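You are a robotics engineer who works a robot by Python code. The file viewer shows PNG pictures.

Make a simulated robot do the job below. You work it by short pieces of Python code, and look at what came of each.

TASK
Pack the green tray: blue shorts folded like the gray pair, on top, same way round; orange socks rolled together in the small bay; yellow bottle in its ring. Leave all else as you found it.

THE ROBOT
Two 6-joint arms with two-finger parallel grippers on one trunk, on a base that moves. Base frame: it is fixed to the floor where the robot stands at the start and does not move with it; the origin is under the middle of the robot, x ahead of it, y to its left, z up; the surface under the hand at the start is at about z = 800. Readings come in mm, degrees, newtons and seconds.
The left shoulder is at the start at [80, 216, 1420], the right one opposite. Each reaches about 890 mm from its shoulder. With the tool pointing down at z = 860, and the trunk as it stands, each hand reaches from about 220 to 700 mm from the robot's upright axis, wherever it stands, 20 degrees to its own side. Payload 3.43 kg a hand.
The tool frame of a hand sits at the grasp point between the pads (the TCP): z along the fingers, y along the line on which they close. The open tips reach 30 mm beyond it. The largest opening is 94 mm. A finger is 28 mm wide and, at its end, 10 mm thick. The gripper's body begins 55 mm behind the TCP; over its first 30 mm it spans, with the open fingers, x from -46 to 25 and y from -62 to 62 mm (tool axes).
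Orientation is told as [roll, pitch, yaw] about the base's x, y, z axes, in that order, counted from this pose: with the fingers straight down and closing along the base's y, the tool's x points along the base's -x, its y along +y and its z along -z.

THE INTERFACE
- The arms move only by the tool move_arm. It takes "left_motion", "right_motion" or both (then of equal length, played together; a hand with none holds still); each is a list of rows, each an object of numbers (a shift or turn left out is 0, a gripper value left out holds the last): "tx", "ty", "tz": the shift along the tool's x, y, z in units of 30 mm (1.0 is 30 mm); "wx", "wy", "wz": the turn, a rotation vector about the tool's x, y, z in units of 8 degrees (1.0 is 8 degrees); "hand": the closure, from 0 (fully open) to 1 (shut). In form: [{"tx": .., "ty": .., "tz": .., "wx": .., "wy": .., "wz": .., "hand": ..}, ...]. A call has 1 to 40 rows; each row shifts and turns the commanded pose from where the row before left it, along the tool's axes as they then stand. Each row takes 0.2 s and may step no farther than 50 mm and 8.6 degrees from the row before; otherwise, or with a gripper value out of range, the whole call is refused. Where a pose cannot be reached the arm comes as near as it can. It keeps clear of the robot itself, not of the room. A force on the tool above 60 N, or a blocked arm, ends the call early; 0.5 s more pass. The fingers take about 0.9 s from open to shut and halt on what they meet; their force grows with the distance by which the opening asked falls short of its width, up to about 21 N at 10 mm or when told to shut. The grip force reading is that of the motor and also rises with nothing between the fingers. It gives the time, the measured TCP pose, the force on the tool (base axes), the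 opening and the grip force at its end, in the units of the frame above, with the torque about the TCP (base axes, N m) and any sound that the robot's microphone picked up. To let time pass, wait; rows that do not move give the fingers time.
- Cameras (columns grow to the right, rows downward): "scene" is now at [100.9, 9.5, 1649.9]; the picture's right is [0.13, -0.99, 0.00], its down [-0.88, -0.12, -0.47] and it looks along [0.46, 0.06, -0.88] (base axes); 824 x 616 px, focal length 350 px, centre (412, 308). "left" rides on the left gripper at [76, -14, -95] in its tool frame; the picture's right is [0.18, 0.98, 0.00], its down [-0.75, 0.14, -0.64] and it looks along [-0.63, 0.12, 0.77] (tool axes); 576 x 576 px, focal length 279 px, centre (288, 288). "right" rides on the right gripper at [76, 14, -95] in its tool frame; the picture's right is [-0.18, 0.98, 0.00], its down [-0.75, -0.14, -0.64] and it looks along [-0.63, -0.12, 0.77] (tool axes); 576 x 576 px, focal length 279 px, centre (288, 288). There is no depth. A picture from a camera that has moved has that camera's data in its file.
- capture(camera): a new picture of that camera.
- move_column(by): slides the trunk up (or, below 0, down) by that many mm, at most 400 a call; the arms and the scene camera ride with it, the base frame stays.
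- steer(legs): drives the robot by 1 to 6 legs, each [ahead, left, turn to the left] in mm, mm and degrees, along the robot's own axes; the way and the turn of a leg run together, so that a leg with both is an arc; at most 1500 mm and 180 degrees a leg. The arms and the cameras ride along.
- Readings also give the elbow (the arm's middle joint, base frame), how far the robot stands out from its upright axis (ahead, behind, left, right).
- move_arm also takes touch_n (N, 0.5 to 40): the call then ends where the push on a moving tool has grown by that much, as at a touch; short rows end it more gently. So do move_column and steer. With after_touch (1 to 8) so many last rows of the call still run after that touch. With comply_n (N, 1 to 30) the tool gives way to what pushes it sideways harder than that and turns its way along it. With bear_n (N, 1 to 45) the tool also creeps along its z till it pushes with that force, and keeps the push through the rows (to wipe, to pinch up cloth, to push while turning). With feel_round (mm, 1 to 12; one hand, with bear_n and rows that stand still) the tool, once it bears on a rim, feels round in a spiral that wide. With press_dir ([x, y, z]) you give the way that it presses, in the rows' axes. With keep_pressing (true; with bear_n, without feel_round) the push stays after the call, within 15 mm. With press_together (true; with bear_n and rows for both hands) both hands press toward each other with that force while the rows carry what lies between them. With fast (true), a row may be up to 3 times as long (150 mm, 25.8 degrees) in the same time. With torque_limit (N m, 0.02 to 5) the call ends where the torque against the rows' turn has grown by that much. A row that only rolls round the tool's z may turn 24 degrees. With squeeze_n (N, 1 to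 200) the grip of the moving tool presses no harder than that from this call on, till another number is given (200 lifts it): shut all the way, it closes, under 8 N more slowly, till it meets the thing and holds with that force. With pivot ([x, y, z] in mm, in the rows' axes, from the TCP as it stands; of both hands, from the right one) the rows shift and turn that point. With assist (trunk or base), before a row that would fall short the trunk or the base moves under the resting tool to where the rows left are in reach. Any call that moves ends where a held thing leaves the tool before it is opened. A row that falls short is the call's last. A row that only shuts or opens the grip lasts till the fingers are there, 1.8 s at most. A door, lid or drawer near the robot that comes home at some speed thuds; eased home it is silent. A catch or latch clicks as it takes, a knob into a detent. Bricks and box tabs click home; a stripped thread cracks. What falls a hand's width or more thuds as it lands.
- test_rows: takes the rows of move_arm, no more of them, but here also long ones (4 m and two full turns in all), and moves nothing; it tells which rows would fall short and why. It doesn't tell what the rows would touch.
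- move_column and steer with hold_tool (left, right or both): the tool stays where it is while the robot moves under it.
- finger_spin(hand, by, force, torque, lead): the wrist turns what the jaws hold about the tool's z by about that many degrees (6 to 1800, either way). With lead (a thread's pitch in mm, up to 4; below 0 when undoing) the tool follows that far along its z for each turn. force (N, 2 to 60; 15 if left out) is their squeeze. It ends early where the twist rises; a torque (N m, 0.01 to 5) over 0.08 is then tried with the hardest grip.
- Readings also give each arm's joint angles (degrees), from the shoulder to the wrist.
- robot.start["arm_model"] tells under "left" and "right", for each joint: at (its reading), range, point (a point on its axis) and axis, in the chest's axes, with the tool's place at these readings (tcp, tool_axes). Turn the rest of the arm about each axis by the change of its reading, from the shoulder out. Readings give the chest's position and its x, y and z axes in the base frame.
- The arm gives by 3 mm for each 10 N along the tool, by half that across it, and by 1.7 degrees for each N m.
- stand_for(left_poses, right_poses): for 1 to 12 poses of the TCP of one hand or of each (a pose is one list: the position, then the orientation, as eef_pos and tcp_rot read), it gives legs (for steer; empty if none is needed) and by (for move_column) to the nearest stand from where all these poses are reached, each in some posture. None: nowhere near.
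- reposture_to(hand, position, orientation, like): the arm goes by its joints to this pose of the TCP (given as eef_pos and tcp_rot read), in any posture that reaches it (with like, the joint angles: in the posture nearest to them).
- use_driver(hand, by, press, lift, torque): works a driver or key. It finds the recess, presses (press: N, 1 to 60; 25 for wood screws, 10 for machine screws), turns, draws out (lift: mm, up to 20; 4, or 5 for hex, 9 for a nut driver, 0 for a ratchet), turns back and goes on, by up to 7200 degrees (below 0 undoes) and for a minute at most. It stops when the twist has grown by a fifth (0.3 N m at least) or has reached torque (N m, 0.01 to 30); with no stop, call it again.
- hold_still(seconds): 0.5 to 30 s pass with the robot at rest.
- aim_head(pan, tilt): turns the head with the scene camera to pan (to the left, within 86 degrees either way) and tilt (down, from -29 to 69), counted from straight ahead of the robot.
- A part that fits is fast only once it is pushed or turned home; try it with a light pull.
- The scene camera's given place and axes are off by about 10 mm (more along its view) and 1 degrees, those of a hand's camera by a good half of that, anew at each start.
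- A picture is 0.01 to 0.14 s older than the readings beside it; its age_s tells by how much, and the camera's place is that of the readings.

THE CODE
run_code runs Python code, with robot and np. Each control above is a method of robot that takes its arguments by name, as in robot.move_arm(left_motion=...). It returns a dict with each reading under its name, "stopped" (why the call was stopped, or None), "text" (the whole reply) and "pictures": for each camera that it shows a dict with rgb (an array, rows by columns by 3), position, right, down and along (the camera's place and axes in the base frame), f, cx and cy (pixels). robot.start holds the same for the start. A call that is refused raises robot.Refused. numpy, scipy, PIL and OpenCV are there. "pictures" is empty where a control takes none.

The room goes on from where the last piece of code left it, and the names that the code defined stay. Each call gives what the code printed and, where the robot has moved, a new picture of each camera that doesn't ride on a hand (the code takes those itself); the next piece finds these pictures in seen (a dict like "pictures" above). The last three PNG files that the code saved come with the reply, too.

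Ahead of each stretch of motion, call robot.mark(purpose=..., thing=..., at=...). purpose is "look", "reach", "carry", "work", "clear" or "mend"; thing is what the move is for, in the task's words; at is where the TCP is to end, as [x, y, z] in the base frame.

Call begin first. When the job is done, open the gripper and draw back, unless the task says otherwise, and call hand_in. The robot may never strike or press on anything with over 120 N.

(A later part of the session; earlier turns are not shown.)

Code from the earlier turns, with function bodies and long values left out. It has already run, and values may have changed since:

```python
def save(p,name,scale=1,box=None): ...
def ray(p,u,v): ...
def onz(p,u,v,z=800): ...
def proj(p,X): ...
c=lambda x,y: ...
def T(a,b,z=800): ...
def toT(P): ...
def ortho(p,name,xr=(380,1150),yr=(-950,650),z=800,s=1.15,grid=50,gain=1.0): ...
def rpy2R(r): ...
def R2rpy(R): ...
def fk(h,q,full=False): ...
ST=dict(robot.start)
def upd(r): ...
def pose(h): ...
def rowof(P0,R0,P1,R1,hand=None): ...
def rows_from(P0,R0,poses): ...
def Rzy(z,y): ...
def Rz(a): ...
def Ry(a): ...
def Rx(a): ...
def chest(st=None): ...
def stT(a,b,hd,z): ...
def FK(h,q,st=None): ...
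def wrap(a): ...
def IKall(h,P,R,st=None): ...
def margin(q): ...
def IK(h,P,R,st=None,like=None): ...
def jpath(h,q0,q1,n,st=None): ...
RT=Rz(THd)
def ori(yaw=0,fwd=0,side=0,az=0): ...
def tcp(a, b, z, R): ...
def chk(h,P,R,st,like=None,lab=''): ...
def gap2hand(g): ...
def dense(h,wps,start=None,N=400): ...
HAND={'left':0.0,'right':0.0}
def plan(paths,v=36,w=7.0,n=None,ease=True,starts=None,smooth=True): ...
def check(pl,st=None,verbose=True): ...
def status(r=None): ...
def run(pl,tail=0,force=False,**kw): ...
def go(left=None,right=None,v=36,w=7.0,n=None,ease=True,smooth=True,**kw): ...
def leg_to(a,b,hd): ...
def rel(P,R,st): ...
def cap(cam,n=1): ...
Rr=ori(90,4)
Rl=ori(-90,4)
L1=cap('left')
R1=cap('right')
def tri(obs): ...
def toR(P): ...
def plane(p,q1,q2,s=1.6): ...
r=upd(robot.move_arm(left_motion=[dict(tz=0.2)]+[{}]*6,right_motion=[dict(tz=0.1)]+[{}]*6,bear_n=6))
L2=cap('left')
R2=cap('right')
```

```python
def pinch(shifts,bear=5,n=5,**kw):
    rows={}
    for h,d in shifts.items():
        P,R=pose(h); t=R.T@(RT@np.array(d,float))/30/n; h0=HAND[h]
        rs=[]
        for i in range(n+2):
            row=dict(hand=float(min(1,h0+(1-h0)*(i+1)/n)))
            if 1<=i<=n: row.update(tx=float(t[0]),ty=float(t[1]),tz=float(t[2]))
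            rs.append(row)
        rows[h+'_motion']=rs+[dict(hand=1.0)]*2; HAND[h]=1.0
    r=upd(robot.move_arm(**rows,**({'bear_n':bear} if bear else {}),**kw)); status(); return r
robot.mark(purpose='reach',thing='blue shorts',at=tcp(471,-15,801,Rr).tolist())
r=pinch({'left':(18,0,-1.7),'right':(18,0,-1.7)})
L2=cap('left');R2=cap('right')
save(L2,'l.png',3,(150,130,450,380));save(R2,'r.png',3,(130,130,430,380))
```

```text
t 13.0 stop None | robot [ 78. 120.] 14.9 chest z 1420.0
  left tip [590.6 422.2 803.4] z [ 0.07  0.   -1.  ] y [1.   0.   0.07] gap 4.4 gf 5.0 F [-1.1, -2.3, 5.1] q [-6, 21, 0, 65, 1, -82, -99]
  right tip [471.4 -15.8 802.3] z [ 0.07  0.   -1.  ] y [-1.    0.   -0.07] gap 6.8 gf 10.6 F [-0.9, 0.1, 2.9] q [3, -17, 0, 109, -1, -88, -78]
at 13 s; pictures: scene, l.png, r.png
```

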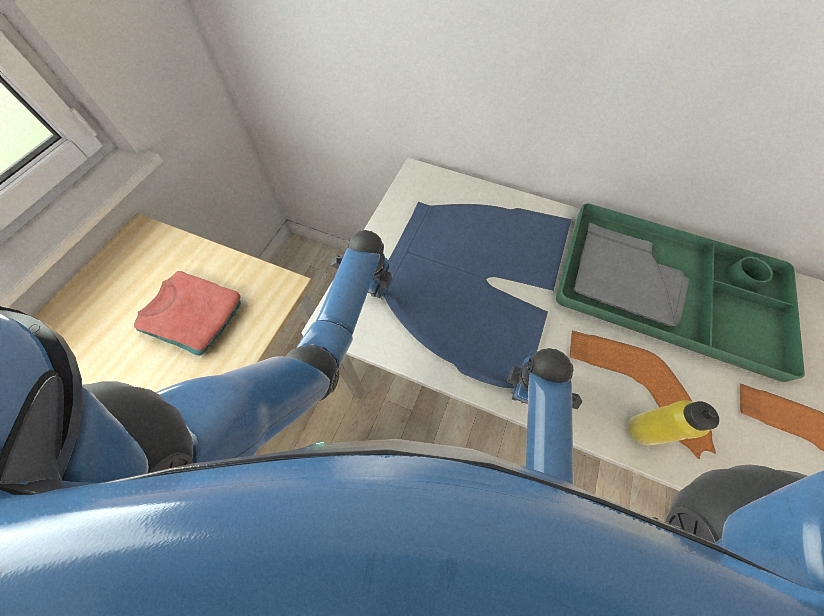

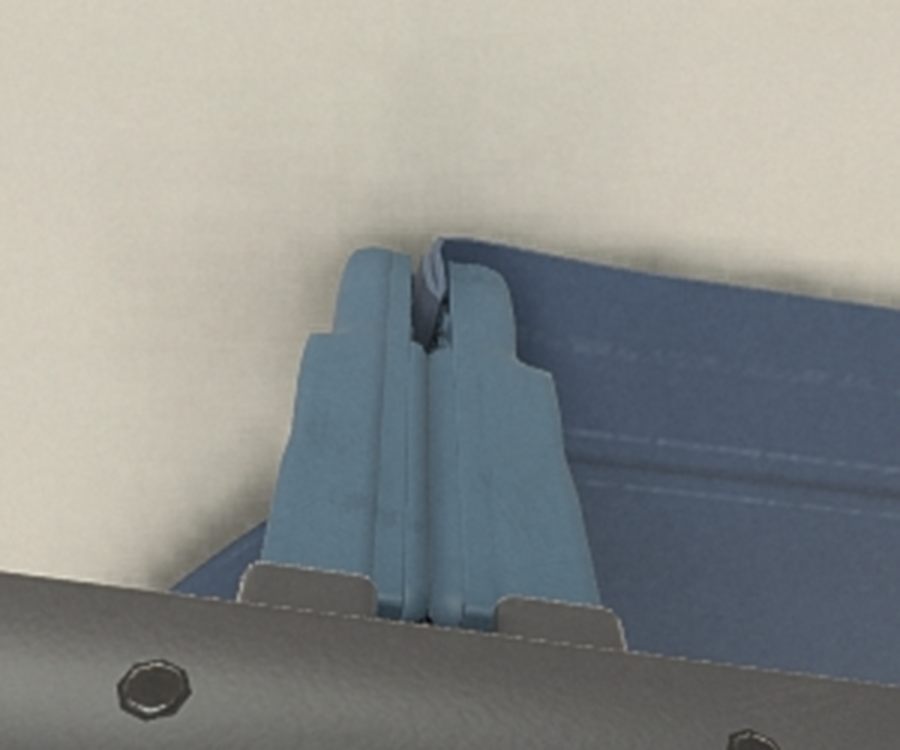

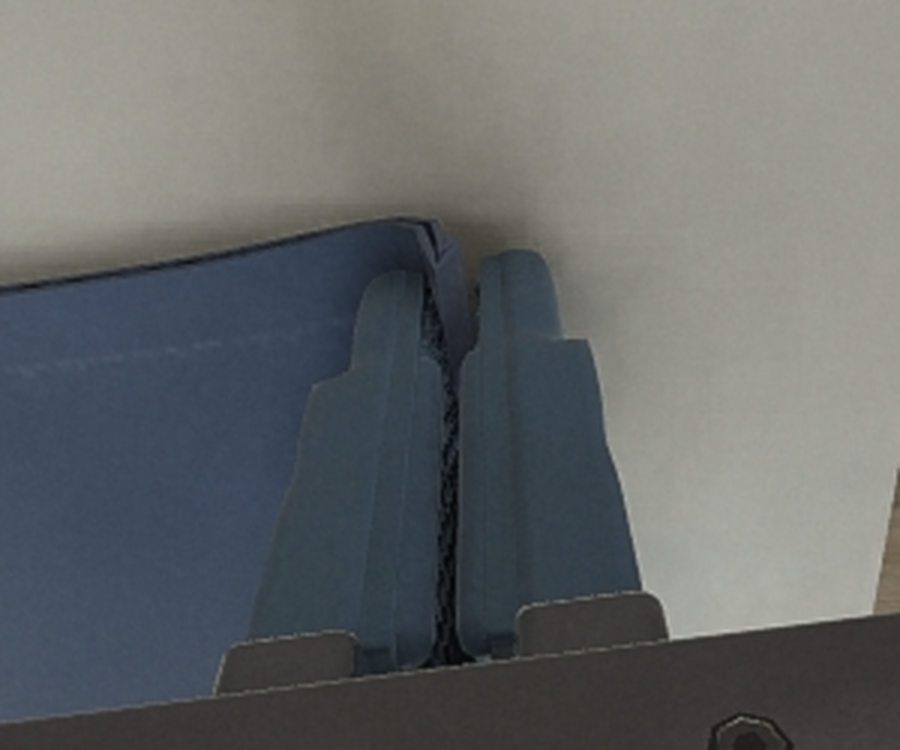

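```python
AC=759
def arc(h,angs,tilts):
    r={'left':163,'right':281}[h]; b={'left':422,'right':-15}[h]; yaw={'left':-90,'right':90}[h]
    out=[]
    for an,f in zip(angs,tilts):
        R=ori(yaw,f); out.append((tcp(AC-r*np.cos(np.radians(an)),b,803+r*np.sin(np.radians(an)),R),R))
    return out
robot.mark(purpose='work',thing='blue shorts',at=tcp(1039,-15,815,Rr).tolist())
go(left=arc('left',[12,26,42,58],[5,7,9,10]),right=arc('right',[15,34,53,71.5],[8,16,22,25]),v=28)
L2=cap('left');R2=cap('right')
save(L2,'l.png',1.3);save(R2,'r.png',1.3)
```

```text
left rows 14 margin 20.2 min elbow z 1095 max dq 2 bad [] q end [-7, 31, 0, 73, 1, -95, -98]
right rows 14 margin 2.3 min elbow z 1056 max dq 4 bad [] q end [7, 13, 0, 124, -4, -112, -84]
left joints allow a turn about the tool's z of: [70.0, -270.0]
right joints allow a turn about the tool's z of: [250.0, -80.0]
t 16.5 stop None | robot [ 78. 120.] 15.0 chest z 1420.0
  left tip [674.5 422.  939.6] z [ 0.17 -0.   -0.99] y [0.99 0.   0.17] gap 4.2 gf 3.6 F [0.4, 0.0, 0.0] q [-7, 31, 0, 73, 2, -94, -98]
  right tip [ 672.   -14.8 1065.8] z [ 0.41 -0.   -0.91] y [-0.91 -0.   -0.41] gap 6.5 gf 9.8 F [0.7, 0.9, -1.0] q [7, 13, 0, 123, -4, -112, -84]
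at 18 s; pictures: scene, l.png, r.png
```

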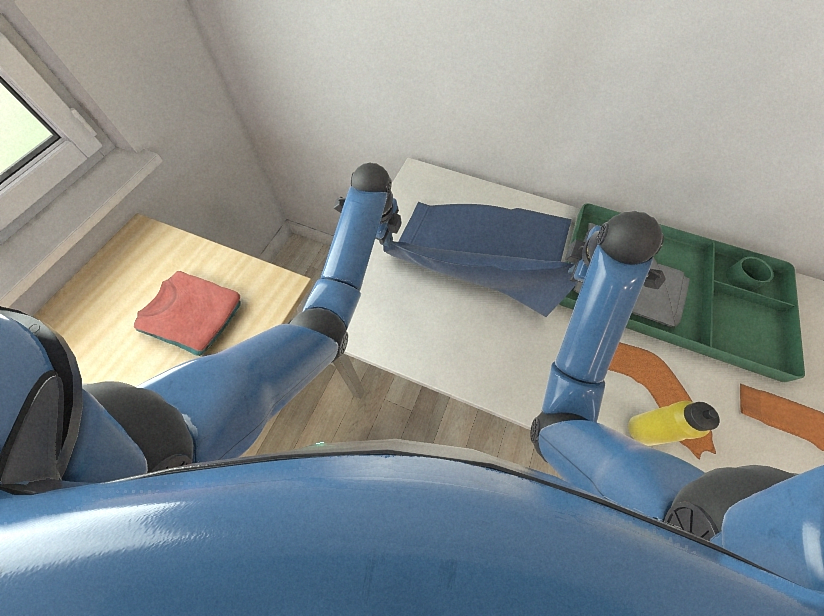

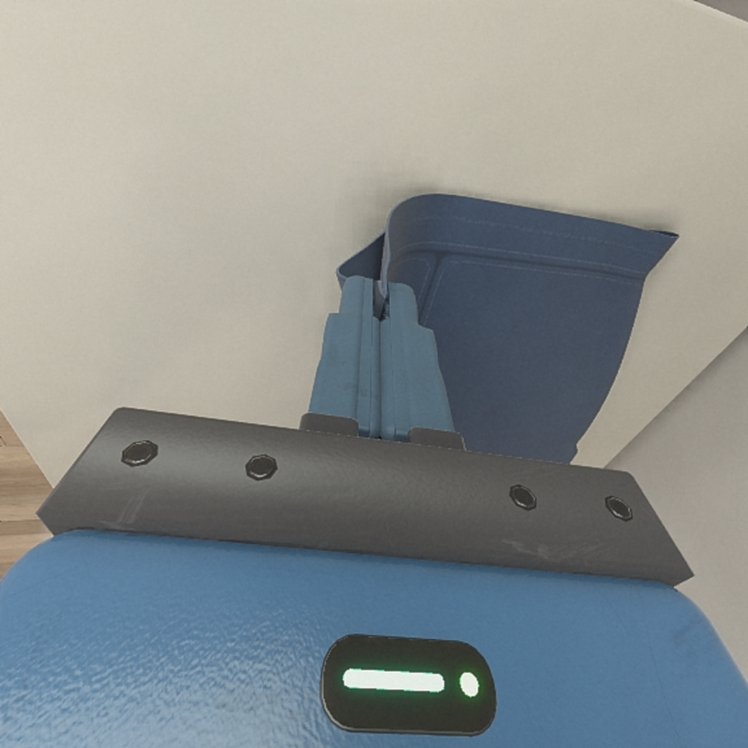

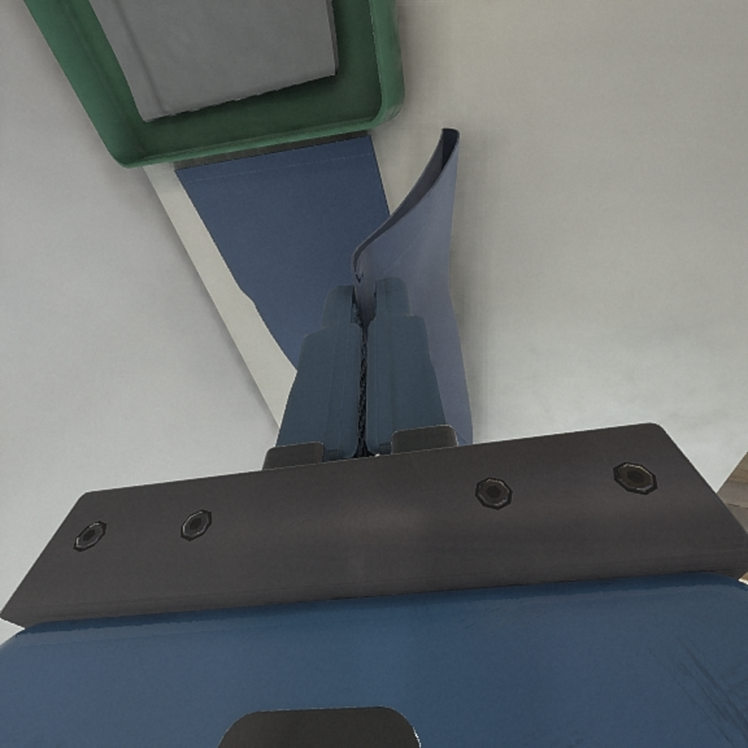

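```python
S2p=cap('scene',4)
X,e=tri([(S2p,546,317),(R2,452/1.3,128/1.3)]);print('inner hem corner',toT(X).round(),e)
print('far hem outer',toT(onz(R2,176/1.3,171/1.3,803)).round(),'far hem inner',toT(onz(R2,370/1.3,135/1.3,803)).round())
print('far waist',toT(onz(L2,678/1.3,236/1.3,803)).round(),'centre',toT(onz(L2,441/1.3,254/1.3,803)).round())
ortho(R2,'r.png',xr=(620,1180),yr=(-220,200),s=2,grid=20,z=801,gain=1.3)
ortho(S2p,'o.png',xr=(550,1180),yr=(-420,520),s=1.8,grid=50,z=801)
```

```text
inner hem corner [730. -31. 749.] [5.0, 5.0]
far hem outer [1075.  -40.  803.] far hem inner [791. -46. 803.]
far waist [958. 441. 803.] centre [755. 402. 803.]
at 18 s; pictures: r.png, o.png
```

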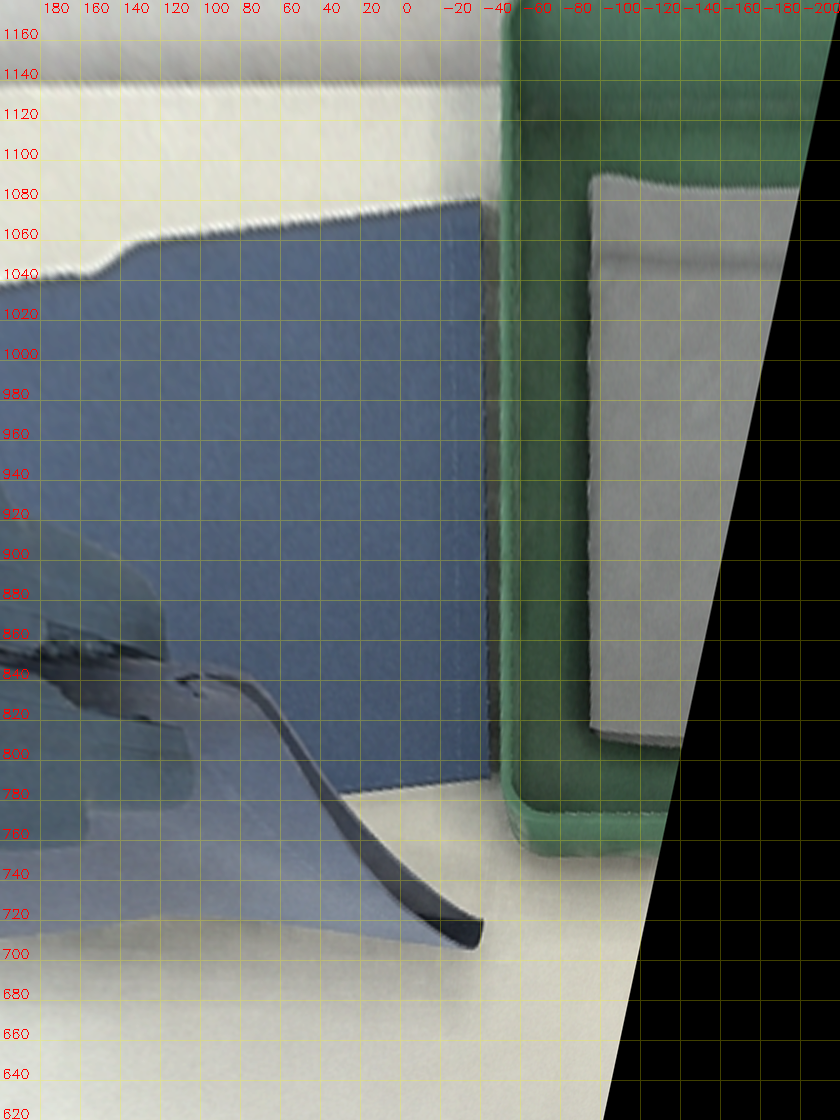

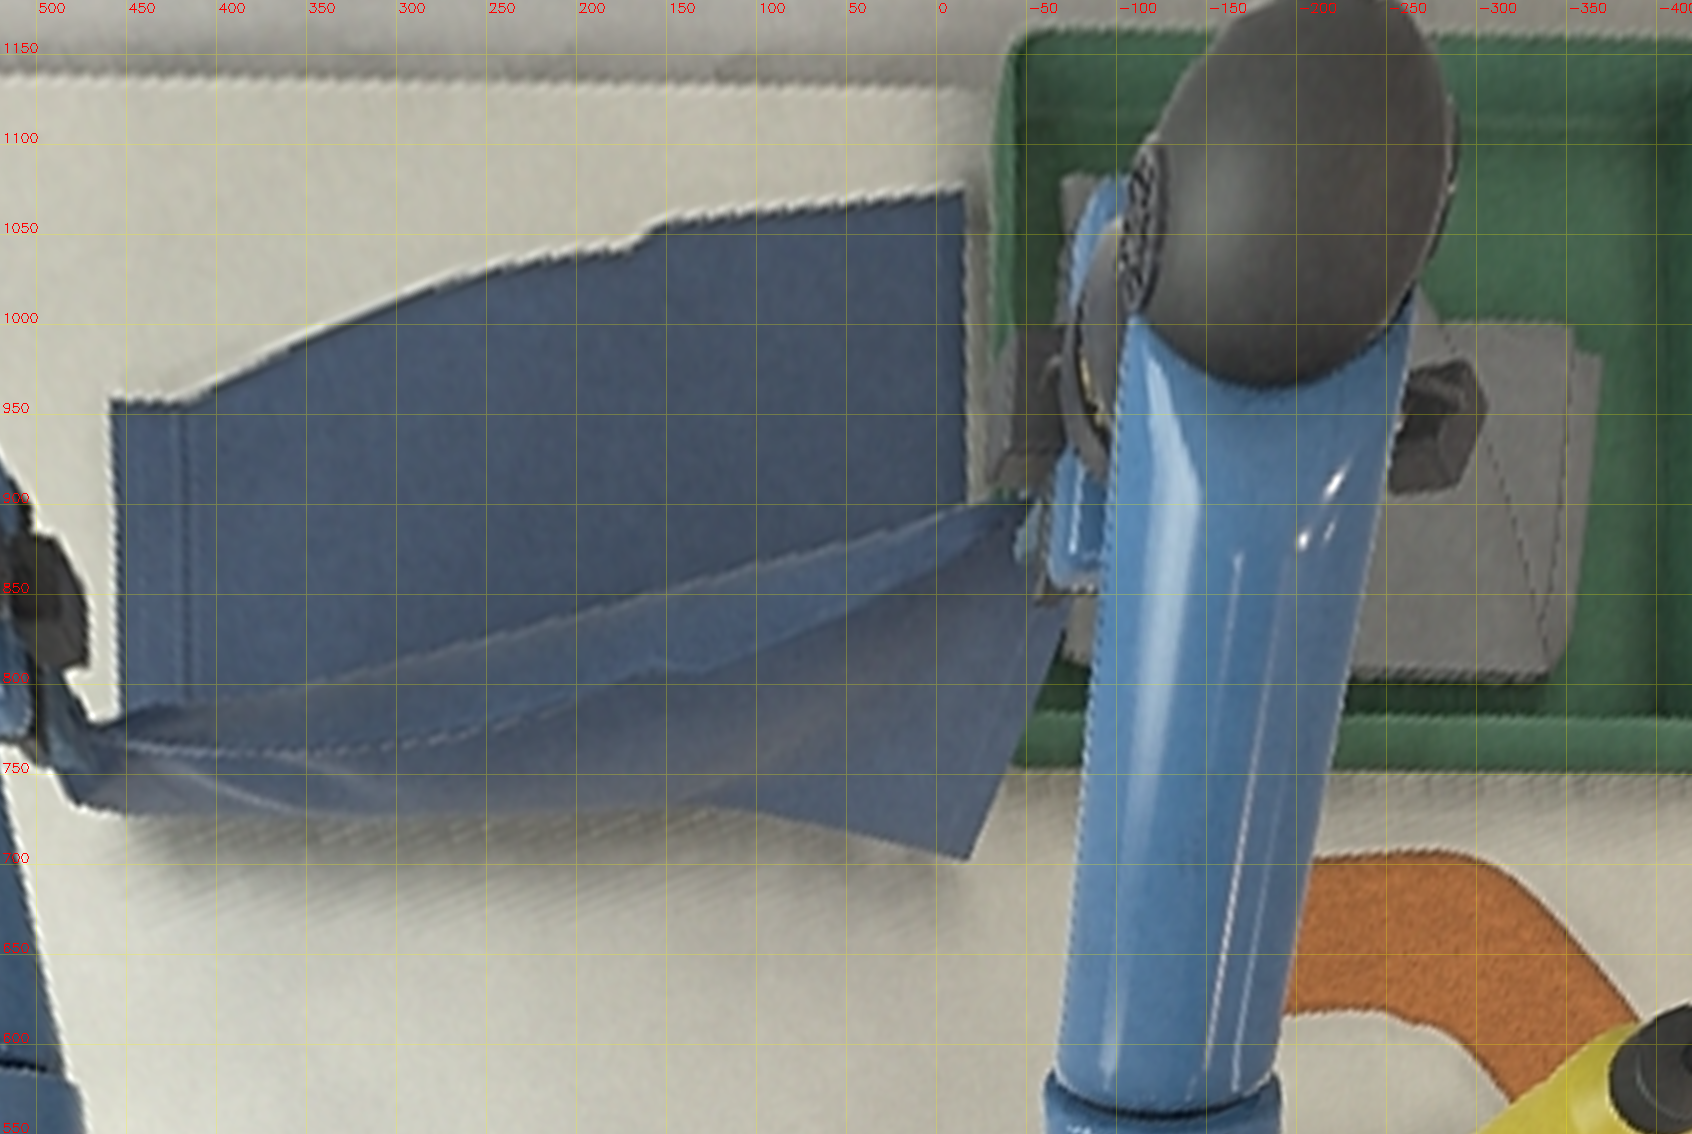

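```python
leg=leg_to(250,122,15);print(leg)
r=upd(robot.steer(legs=[leg]));status();print([l for l in r['text'].split('\n') if not l.startswith(('left_','right_'))])
L2=cap('left');R2=cap('right')
save(L2,'l.png',1.3);save(R2,'r.png',1.3)
```

```text
[167.00835268469874, -42.52219838993639, -0.03966943986719684]
t 20.2 stop None | robot [257. 122.] 15.0 chest z 1420.0
  left tip [848.3 423.2 940.5] z [ 0.17 -0.   -0.98] y [ 0.98 -0.    0.17] gap 4.2 gf 4.2 F [0.2, -2.3, 2.9] q [-7, 31, 0, 73, 2, -94, -98]
  right tip [ 844.7  -13.6 1067. ] z [ 0.42 -0.   -0.91] y [-0.91  0.   -0.42] gap 6.5 gf 9.7 F [-0.2, 1.0, -1.7] q [7, 13, 0, 123, -4, -112, -84]
['t: 20.2', 'trunk travel left (down, up): [-752.0, 88.0]', 'robot x, y, heading: [213.5, 187.5, 30.9]', 'stands out: [690.0, 380.0, 330.0, 370.0]', 'chest position: [210.0, 188.1, 1420.0]', 'chest axes: [[0.8601, 0.5101, 0.001], [-0.5101, 0.8601, -0.0004], [-0.0011, -0.0001, 1.0]]', 'head pan, tilt: [7.6, 62.2]']
at 21 s; pictures: scene, l.png, r.png
```

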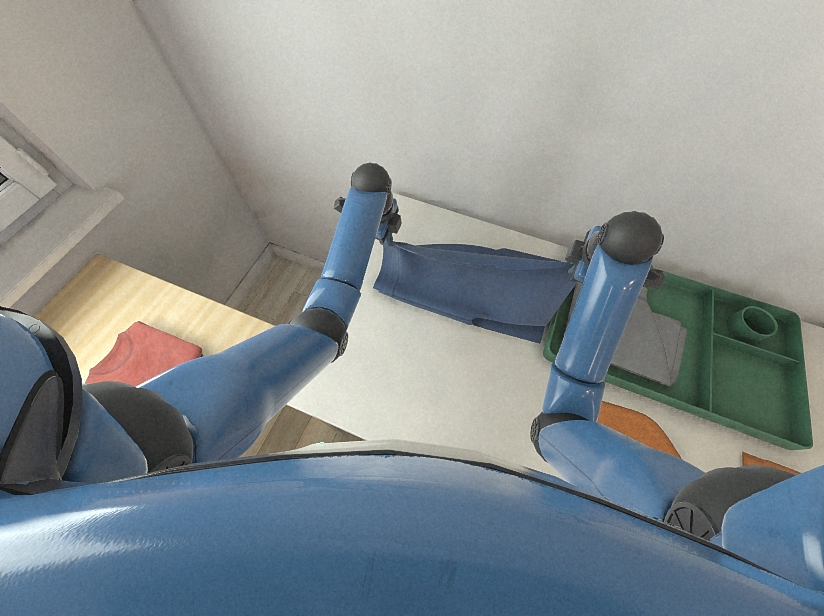

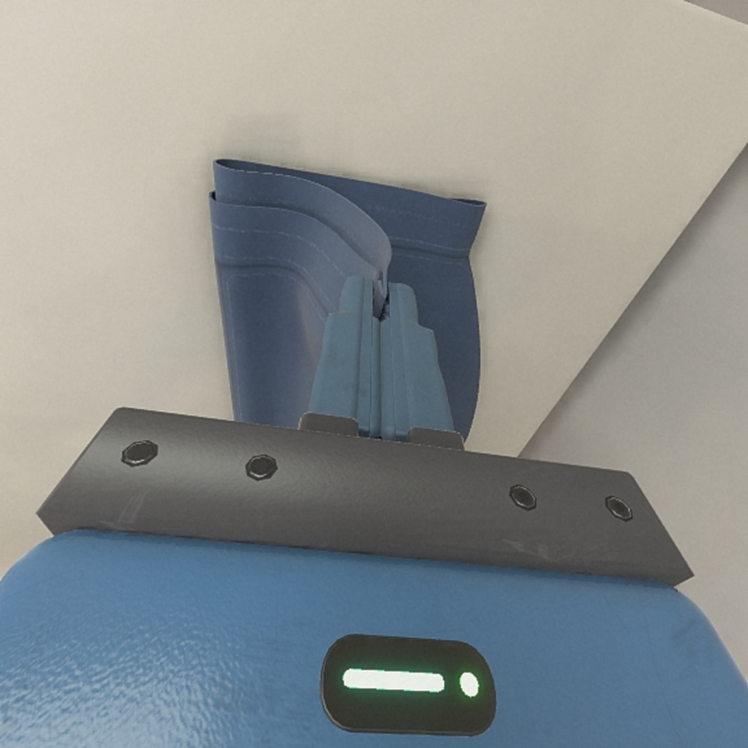

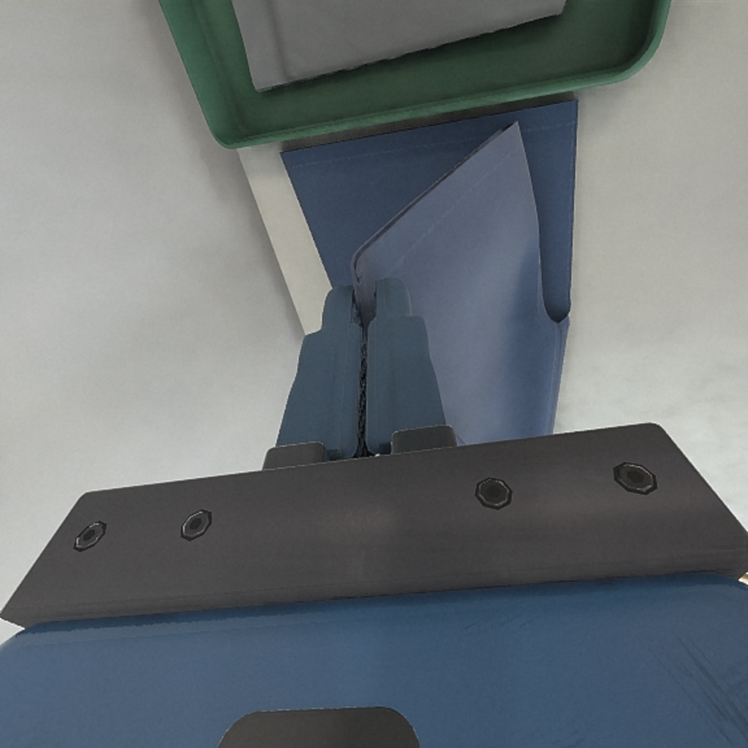

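```python
S2p=cap('scene',4)
save(S2p,'s.png',6,(360,220,620,360))
for z in (803,815,830,845): print(z,'corner',toT(onz(R2,517/1.3,122/1.3,z)).round(), 'scene px',proj(S2p,onz(R2,517/1.3,122/1.3,z)).round(1))
for n,q in dict(far_inner=(577,99),far_outer=(281,153),crotch=(560,322)).items(): print(n,toT(onz(R2,q[0]/1.3,q[1]/1.3,803)).round(),proj(S2p,onz(R2,q[0]/1.3,q[1]/1.3,803)).round(1))
for n,q in dict(fold=(217,160),far=(487,202),band=(469,254)).items(): print(n,toT(onz(L2,q[0]/1.3,q[1]/1.3,803)).round())
```

```text
803 corner [832. -38. 803.] scene px [550.9 333.5]
815 corner [831. -40. 815.] scene px [553.1 332.4]
830 corner [829. -42. 830.] scene px [555.8 331. ]
845 corner [827. -44. 845.] scene px [558.7 329.5]
far_inner [790. -47. 803.] [550.9 348.5]
far_outer [1075.  -42.  803.] [569.7 263.6]
crotch [778. 149. 803.] [476.5 326.3]
fold [774. 442. 803.]
far [953. 443. 803.]
band [953. 405. 803.]
at 21 s; pictures: s.png
```

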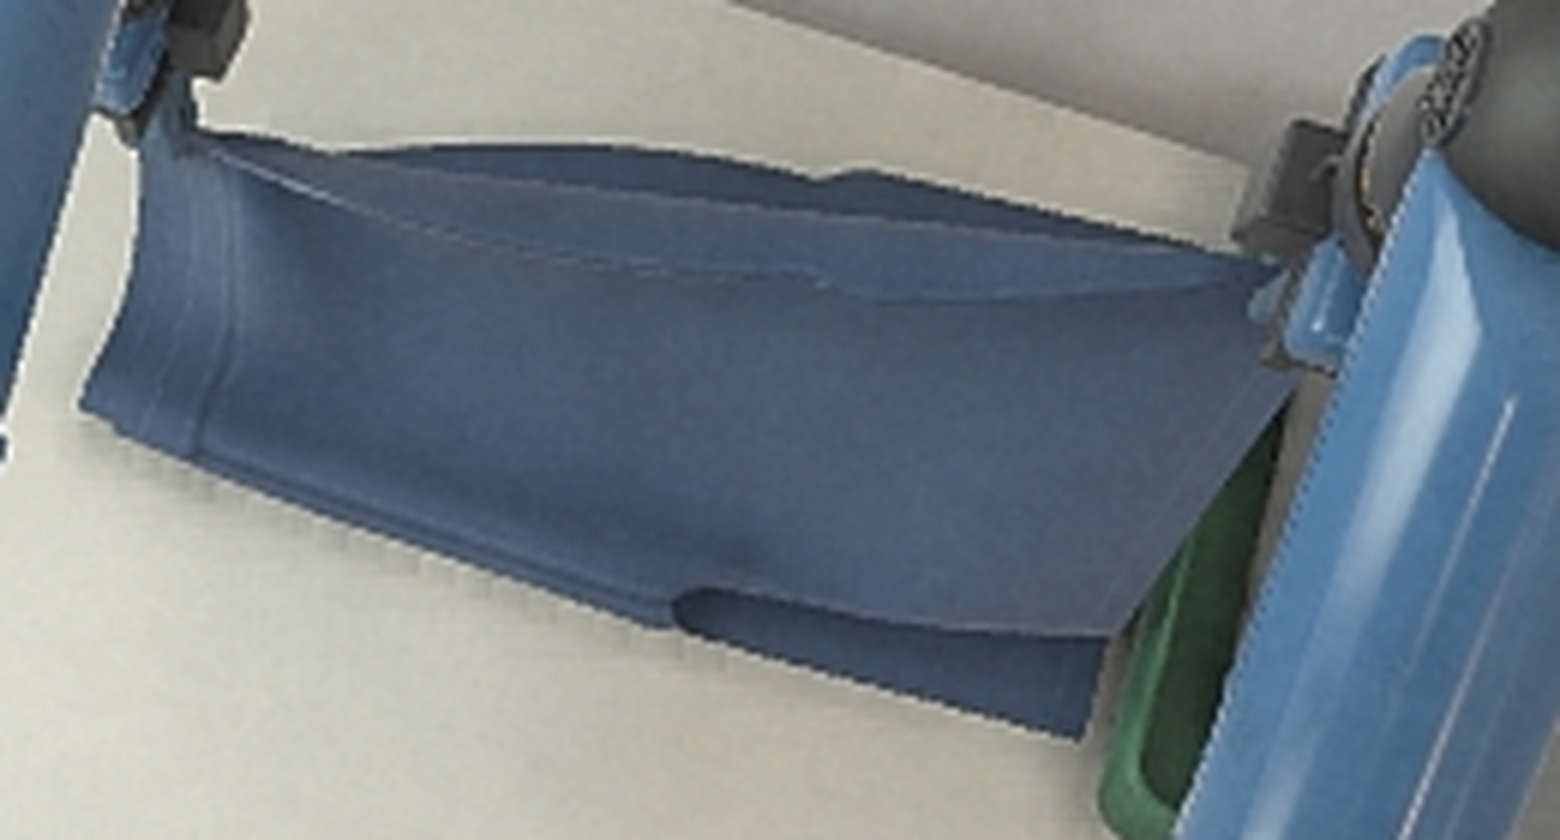

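```python
def W(h,a,b,z,f,hand=None,yaw=None):
    R=ori({'left':-90,'right':90}[h] if yaw is None else yaw,f); return (tcp(a,b,z,R),R,hand)
pl=plan({'left':[W('left',843,422,938,10),W('left',842,422,934,10),W('left',868,422,912,10),W('left',897,422,874,9)],
         'right':[W('right',818,-13,1058,26),W('right',812,-13,1040,25),W('right',895,-13,992,22),W('right',985,-13,908,20)]},v=22)
check(pl)
st=(ST['chest position'][0],ST['chest position'][1],30.7,1220)
for h in pl: chk(h,*pl[h][-1][:2],st)
for f in (0,3,6): chk('right',*W('right',1047,-13,812,f)[:2],st);chk('left',*W('left',925,422,812,f)[:2],st)
run(pl)
r=upd(robot.move_column(by=-200,hold_tool='both'));status()
L2=cap('left');R2=cap('right');S2p=cap('scene',3)
save(L2,'l.png',1.3);save(R2,'r.png',1.3)
```

```text
left rows 14 margin 20.4 min elbow z 1125 max dq 5 bad [] q end [-8, 44, 0, 38, 1, -73, -97]
right rows 14 margin 3.0 min elbow z 1063 max dq 6 bad [] q end [9, 28, 0, 71, -2, -79, -84]
 left [-8, 47, 0, 70, 1, -108, -96] m 7 elbow [562. 386. 998.]
 right [9, 38, 0, 91, -2, -109, -85] m 6 elbow [636. -40. 957.]
 right unreachable
 left [-9, 61, 0, 30, 0, -91, -96] m 24 elbow [ 609.  388. 1078.]
 right [10, 60, 0, 32, 0, -89, -85] m 26 elbow [ 717.  -38. 1071.]
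 left [-9, 56, 0, 40, 0, -93, -96] m 22 elbow [ 595.  387. 1049.]
 right [10, 55, 0, 42, 0, -91, -85] m 24 elbow [ 704.  -39. 1045.]
 left [-8, 52, 0, 47, 1, -94, -96] m 21 elbow [ 583.  387. 1029.]
left rows 14 margin 20.4 min elbow z 1125 max dq 5 bad [] q end [-8, 44, 0, 38, 1, -73, -97]
right rows 14 margin 3.0 min elbow z 1063 max dq 6 bad [] q end [9, 28, 0, 71, -2, -79, -84]
left joints allow a turn about the tool's z of: [70.0, -270.0]
right joints allow a turn about the tool's z of: [250.0, -80.0]
t 24.7 stop None | robot [257. 122.] 15.0 chest z 1420.0
  left tip [898.4 422.2 873.4] z [ 0.16  0.   -0.99] y [ 0.99 -0.    0.16] gap 4.2 gf 4.3 F [1.5, -1.2, 1.4] q [-8, 44, 0, 38, 1, -73, -97]
  right tip [986.1 -13.4 906.8] z [ 0.34  0.   -0.94] y [-0.94 -0.   -0.34] gap 6.5 gf 10.2 F [0.7, 0.7, -0.8] q [9, 28, 0, 71, -2, -79, -84]
t 28.3 stop None | robot [257. 122.] 15.0 chest z 1221.7
  left tip [898.8 421.6 873.5] z [ 0.16  0.   -0.99] y [ 0.99 -0.    0.16] gap 4.2 gf 5.0 F [-0.1, 0.2, 2.2] q [-8, 46, 0, 70, 1, -107, -96]
  right tip [986.4 -13.3 907.7] z [ 0.34  0.   -0.94] y [-0.94 -0.   -0.34] gap 6.6 gf 10.5 F [-0.1, 1.1, -1.5] q [9, 38, 0, 91, -2, -109, -85]
at 29 s; pictures: scene, l.png, r.png
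```

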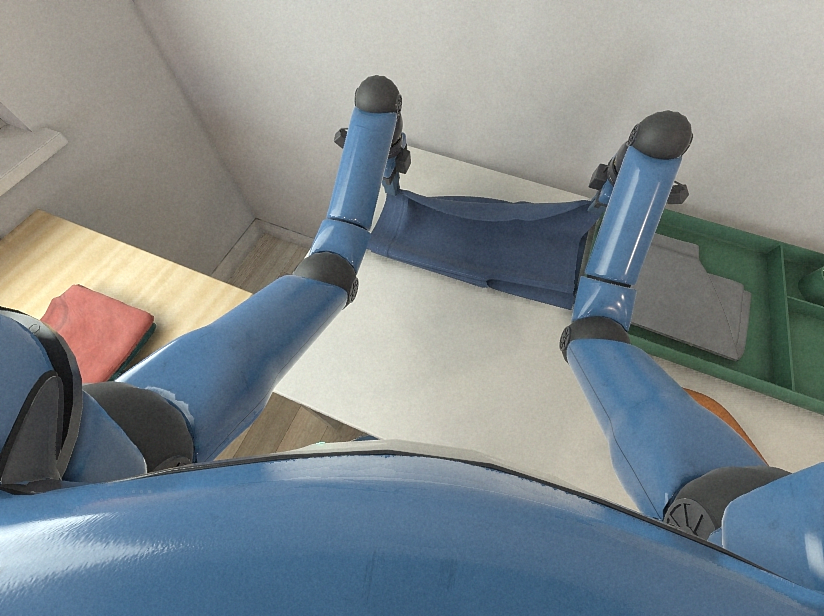

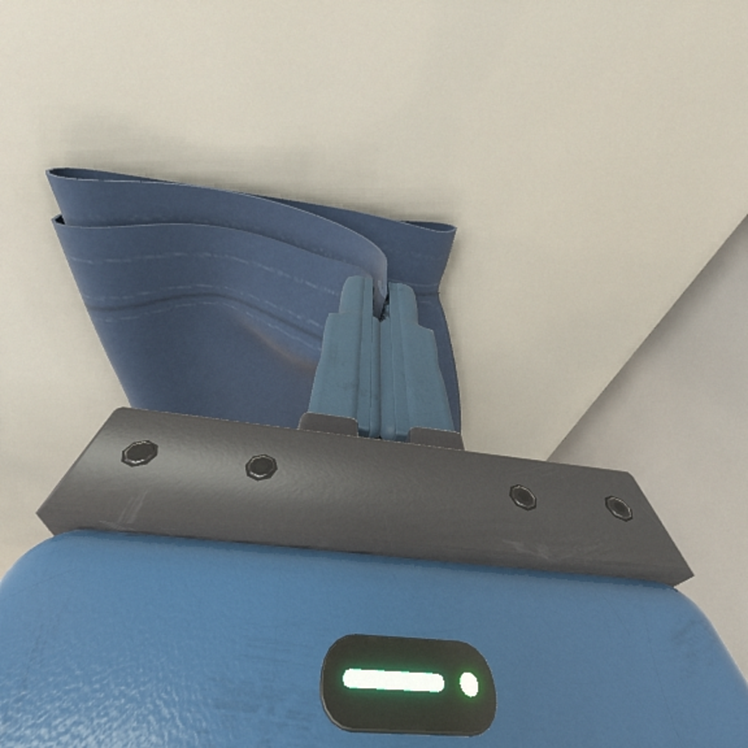

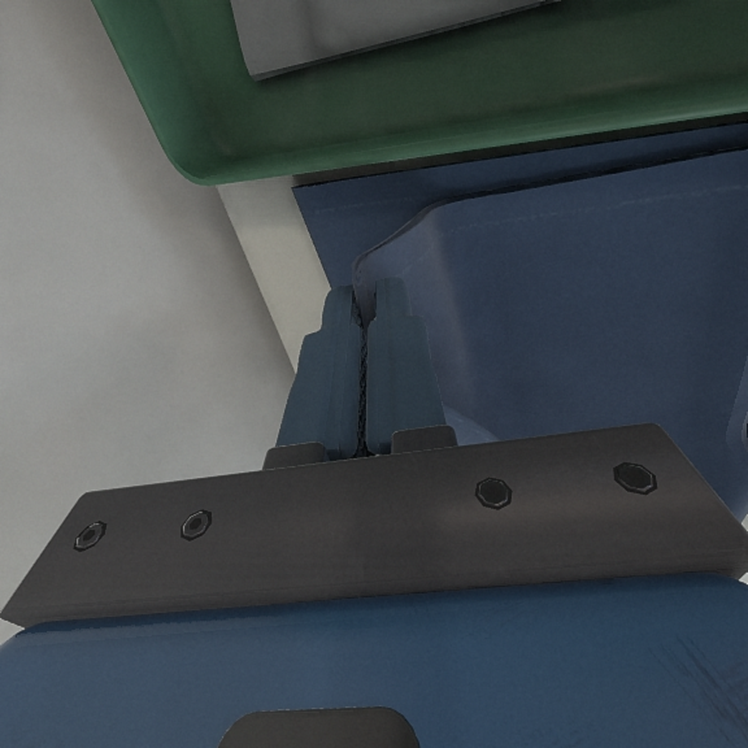

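```python
ortho(S2p,'o.png',xr=(700,1180),yr=(-120,520),s=2.6,grid=50,z=806,gain=1.4)
for n,q in dict(far_outer=(293,187),low_hem=(600,140),up_hem=(600,173),up_hem2=(740,151)).items(): print(n,toT(onz(R2,q[0]/1.3,q[1]/1.3,805)).round())
for n,q,z in (('fold',(47,171),808),('fold2',(53,218),815),('far',(456,227),803),('band',(439,290),803)): print(n,toT(onz(L2,q[0]/1.3,q[1]/1.3,z)).round())
```

```text
far_outer [1073.  -44.  805.]
low_hem [907. -48. 805.]
up_hem [904. -34. 805.]
up_hem2 [854. -37. 805.]
fold [766. 442. 808.]
fold2 [766. 426. 815.]
far [952. 442. 803.]
band [954. 404. 803.]
at 29 s; pictures: o.png
```

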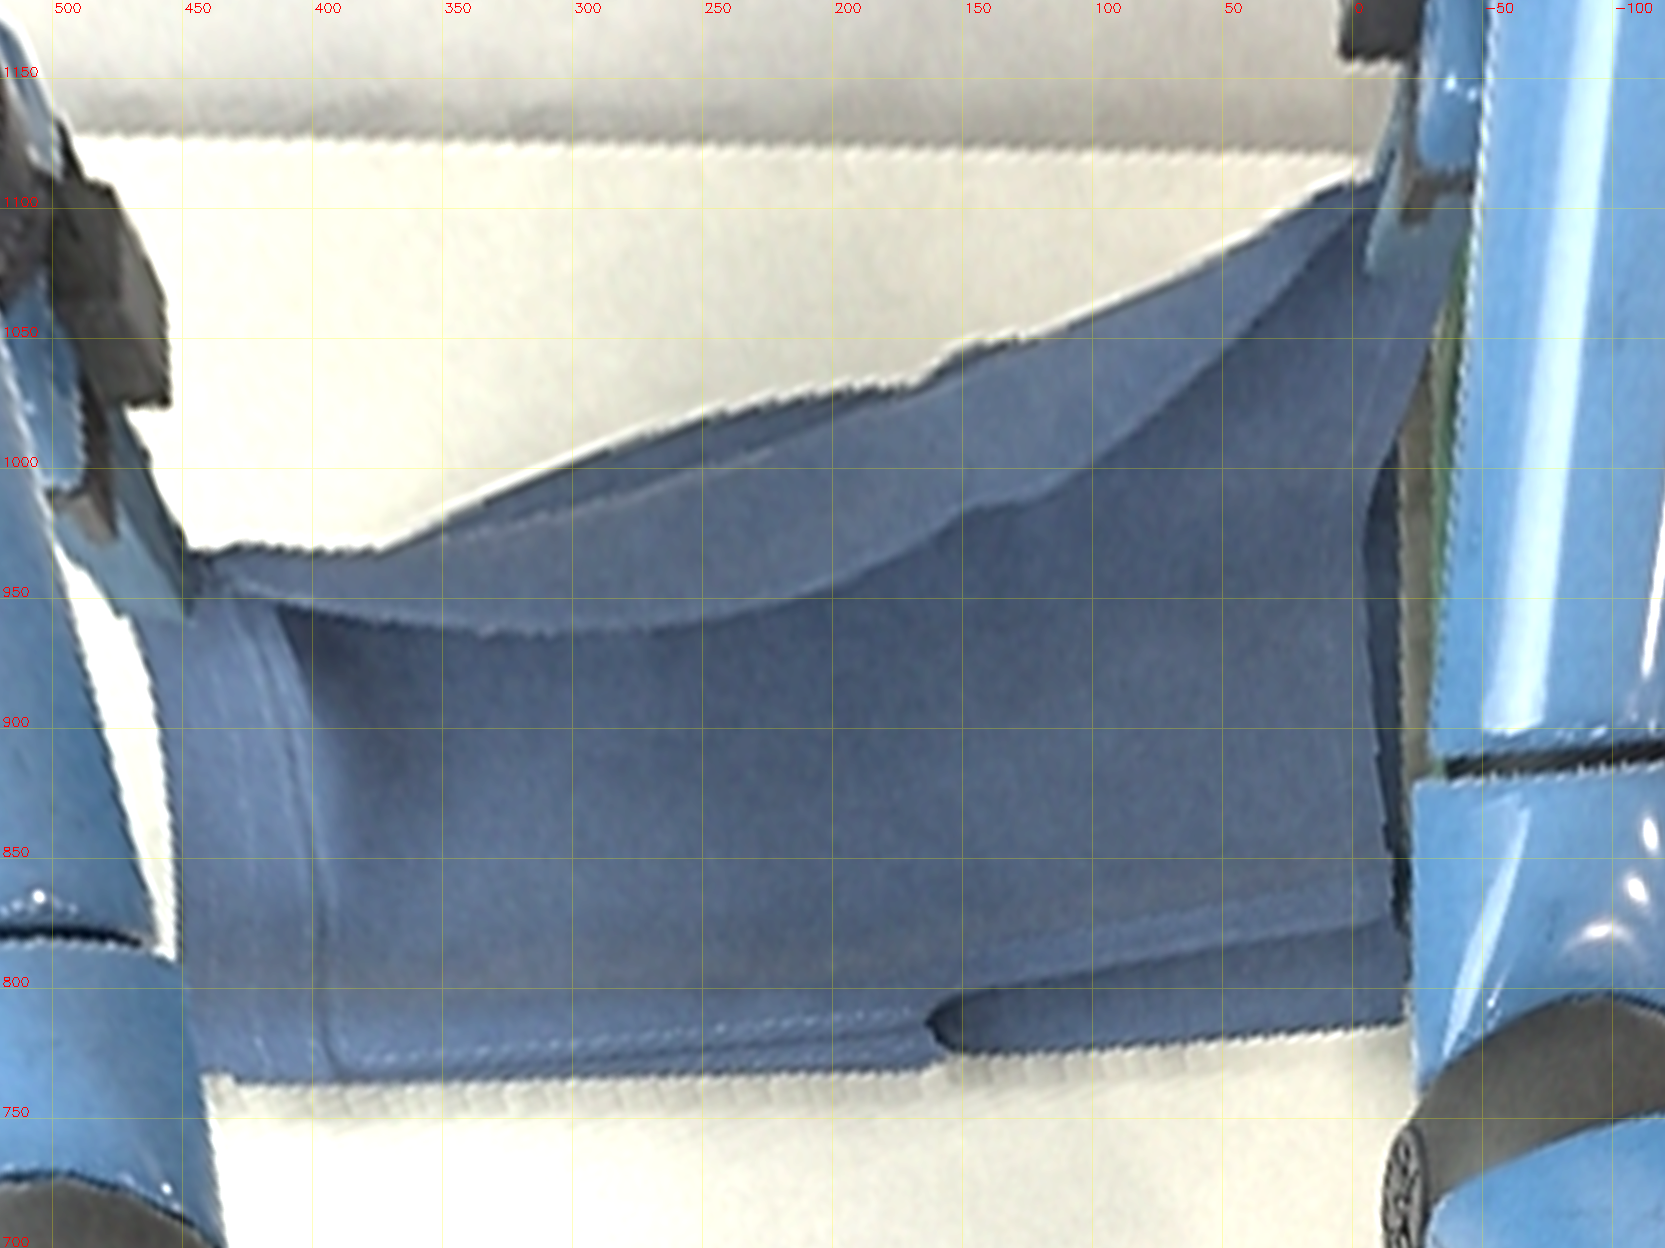

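```python
robot.mark(purpose='mend',thing='blue shorts',at=W('right',765,-15,1060,32)[0].tolist())
st=(ST['chest position'][0],ST['chest position'][1],30.7,1420)
for a_,z_,f in ((765,1068,32),(750,1068,34),(760,1040,28)): chk('right',*W('right',a_,-15,z_,f)[:2],st)
r=upd(robot.move_column(by=198,hold_tool='both'));status()
pl=plan({'left':[W('left',865,423,922,8),W('left',825,423,950,8),W('left',775,423,962,8)],
         'right':[W('right',925,-14,1000,21),W('right',850,-15,1058,25),W('right',765,-15,1068,32)]},v=30)
run(pl,tail=2)
L2=cap('left');R2=cap('right');S2p=cap('scene',3)
save(L2,'l.png',1.3);save(R2,'r.png',1.3);save(S2p,'s.png',6,(340,220,620,380))
```

```text
right [4, -3, 0, 141, -6, -106, -82] m 6 elbow [ 405.  -61. 1056.]
 right [3, -7, 0, 144, -7, -103, -82] m 3 elbow [ 380.  -66. 1056.]
 right [4, -4, 0, 138, -5, -106, -82] m 9 elbow [ 398.  -63. 1056.]
t 32.0 stop None | robot [257. 122.] 15.0 chest z 1417.7
  left tip [898.9 421.5 872.2] z [ 0.16  0.   -0.99] y [ 0.99 -0.    0.16] gap 4.2 gf 4.3 F [0.9, -2.9, 0.9] q [-8, 44, 0, 39, 1, -74, -97]
  right tip [986.8 -13.  906.2] z [ 0.34  0.   -0.94] y [-0.94 -0.   -0.34] gap 6.6 gf 10.4 F [-1.6, 1.3, -1.1] q [9, 28, 0, 71, -2, -79, -84]
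left rows 12 margin 7.9 min elbow z 1094 max dq 6 bad [] q end [-6, 21, 0, 94, 1, -107, -98]
right rows 12 margin 4.9 min elbow z 1054 max dq 7 bad [] q end [4, -3, 0, 141, -6, -107, -82]
left joints allow a turn about the tool's z of: [70.0, -270.0]
right joints allow a turn about the tool's z of: [250.0, -90.0]
t 35.5 stop None | robot [257. 122.] 15.0 chest z 1417.7
  left tip [774.5 423.4 963.2] z [ 0.13  0.   -0.99] y [0.99 0.01 0.13] gap 4.2 gf 3.8 F [0.0, -0.7, 2.4] q [-6, 22, 0, 94, 1, -108, -98]
  right tip [ 764.6  -14.6 1069.4] z [ 0.53 -0.   -0.85] y [-0.85  0.   -0.53] gap 6.4 gf 9.8 F [0.6, -0.1, -2.7] q [4, -2, 0, 141, -6, -108, -82]
at 38 s; pictures: scene, l.png, r.png, s.png
```

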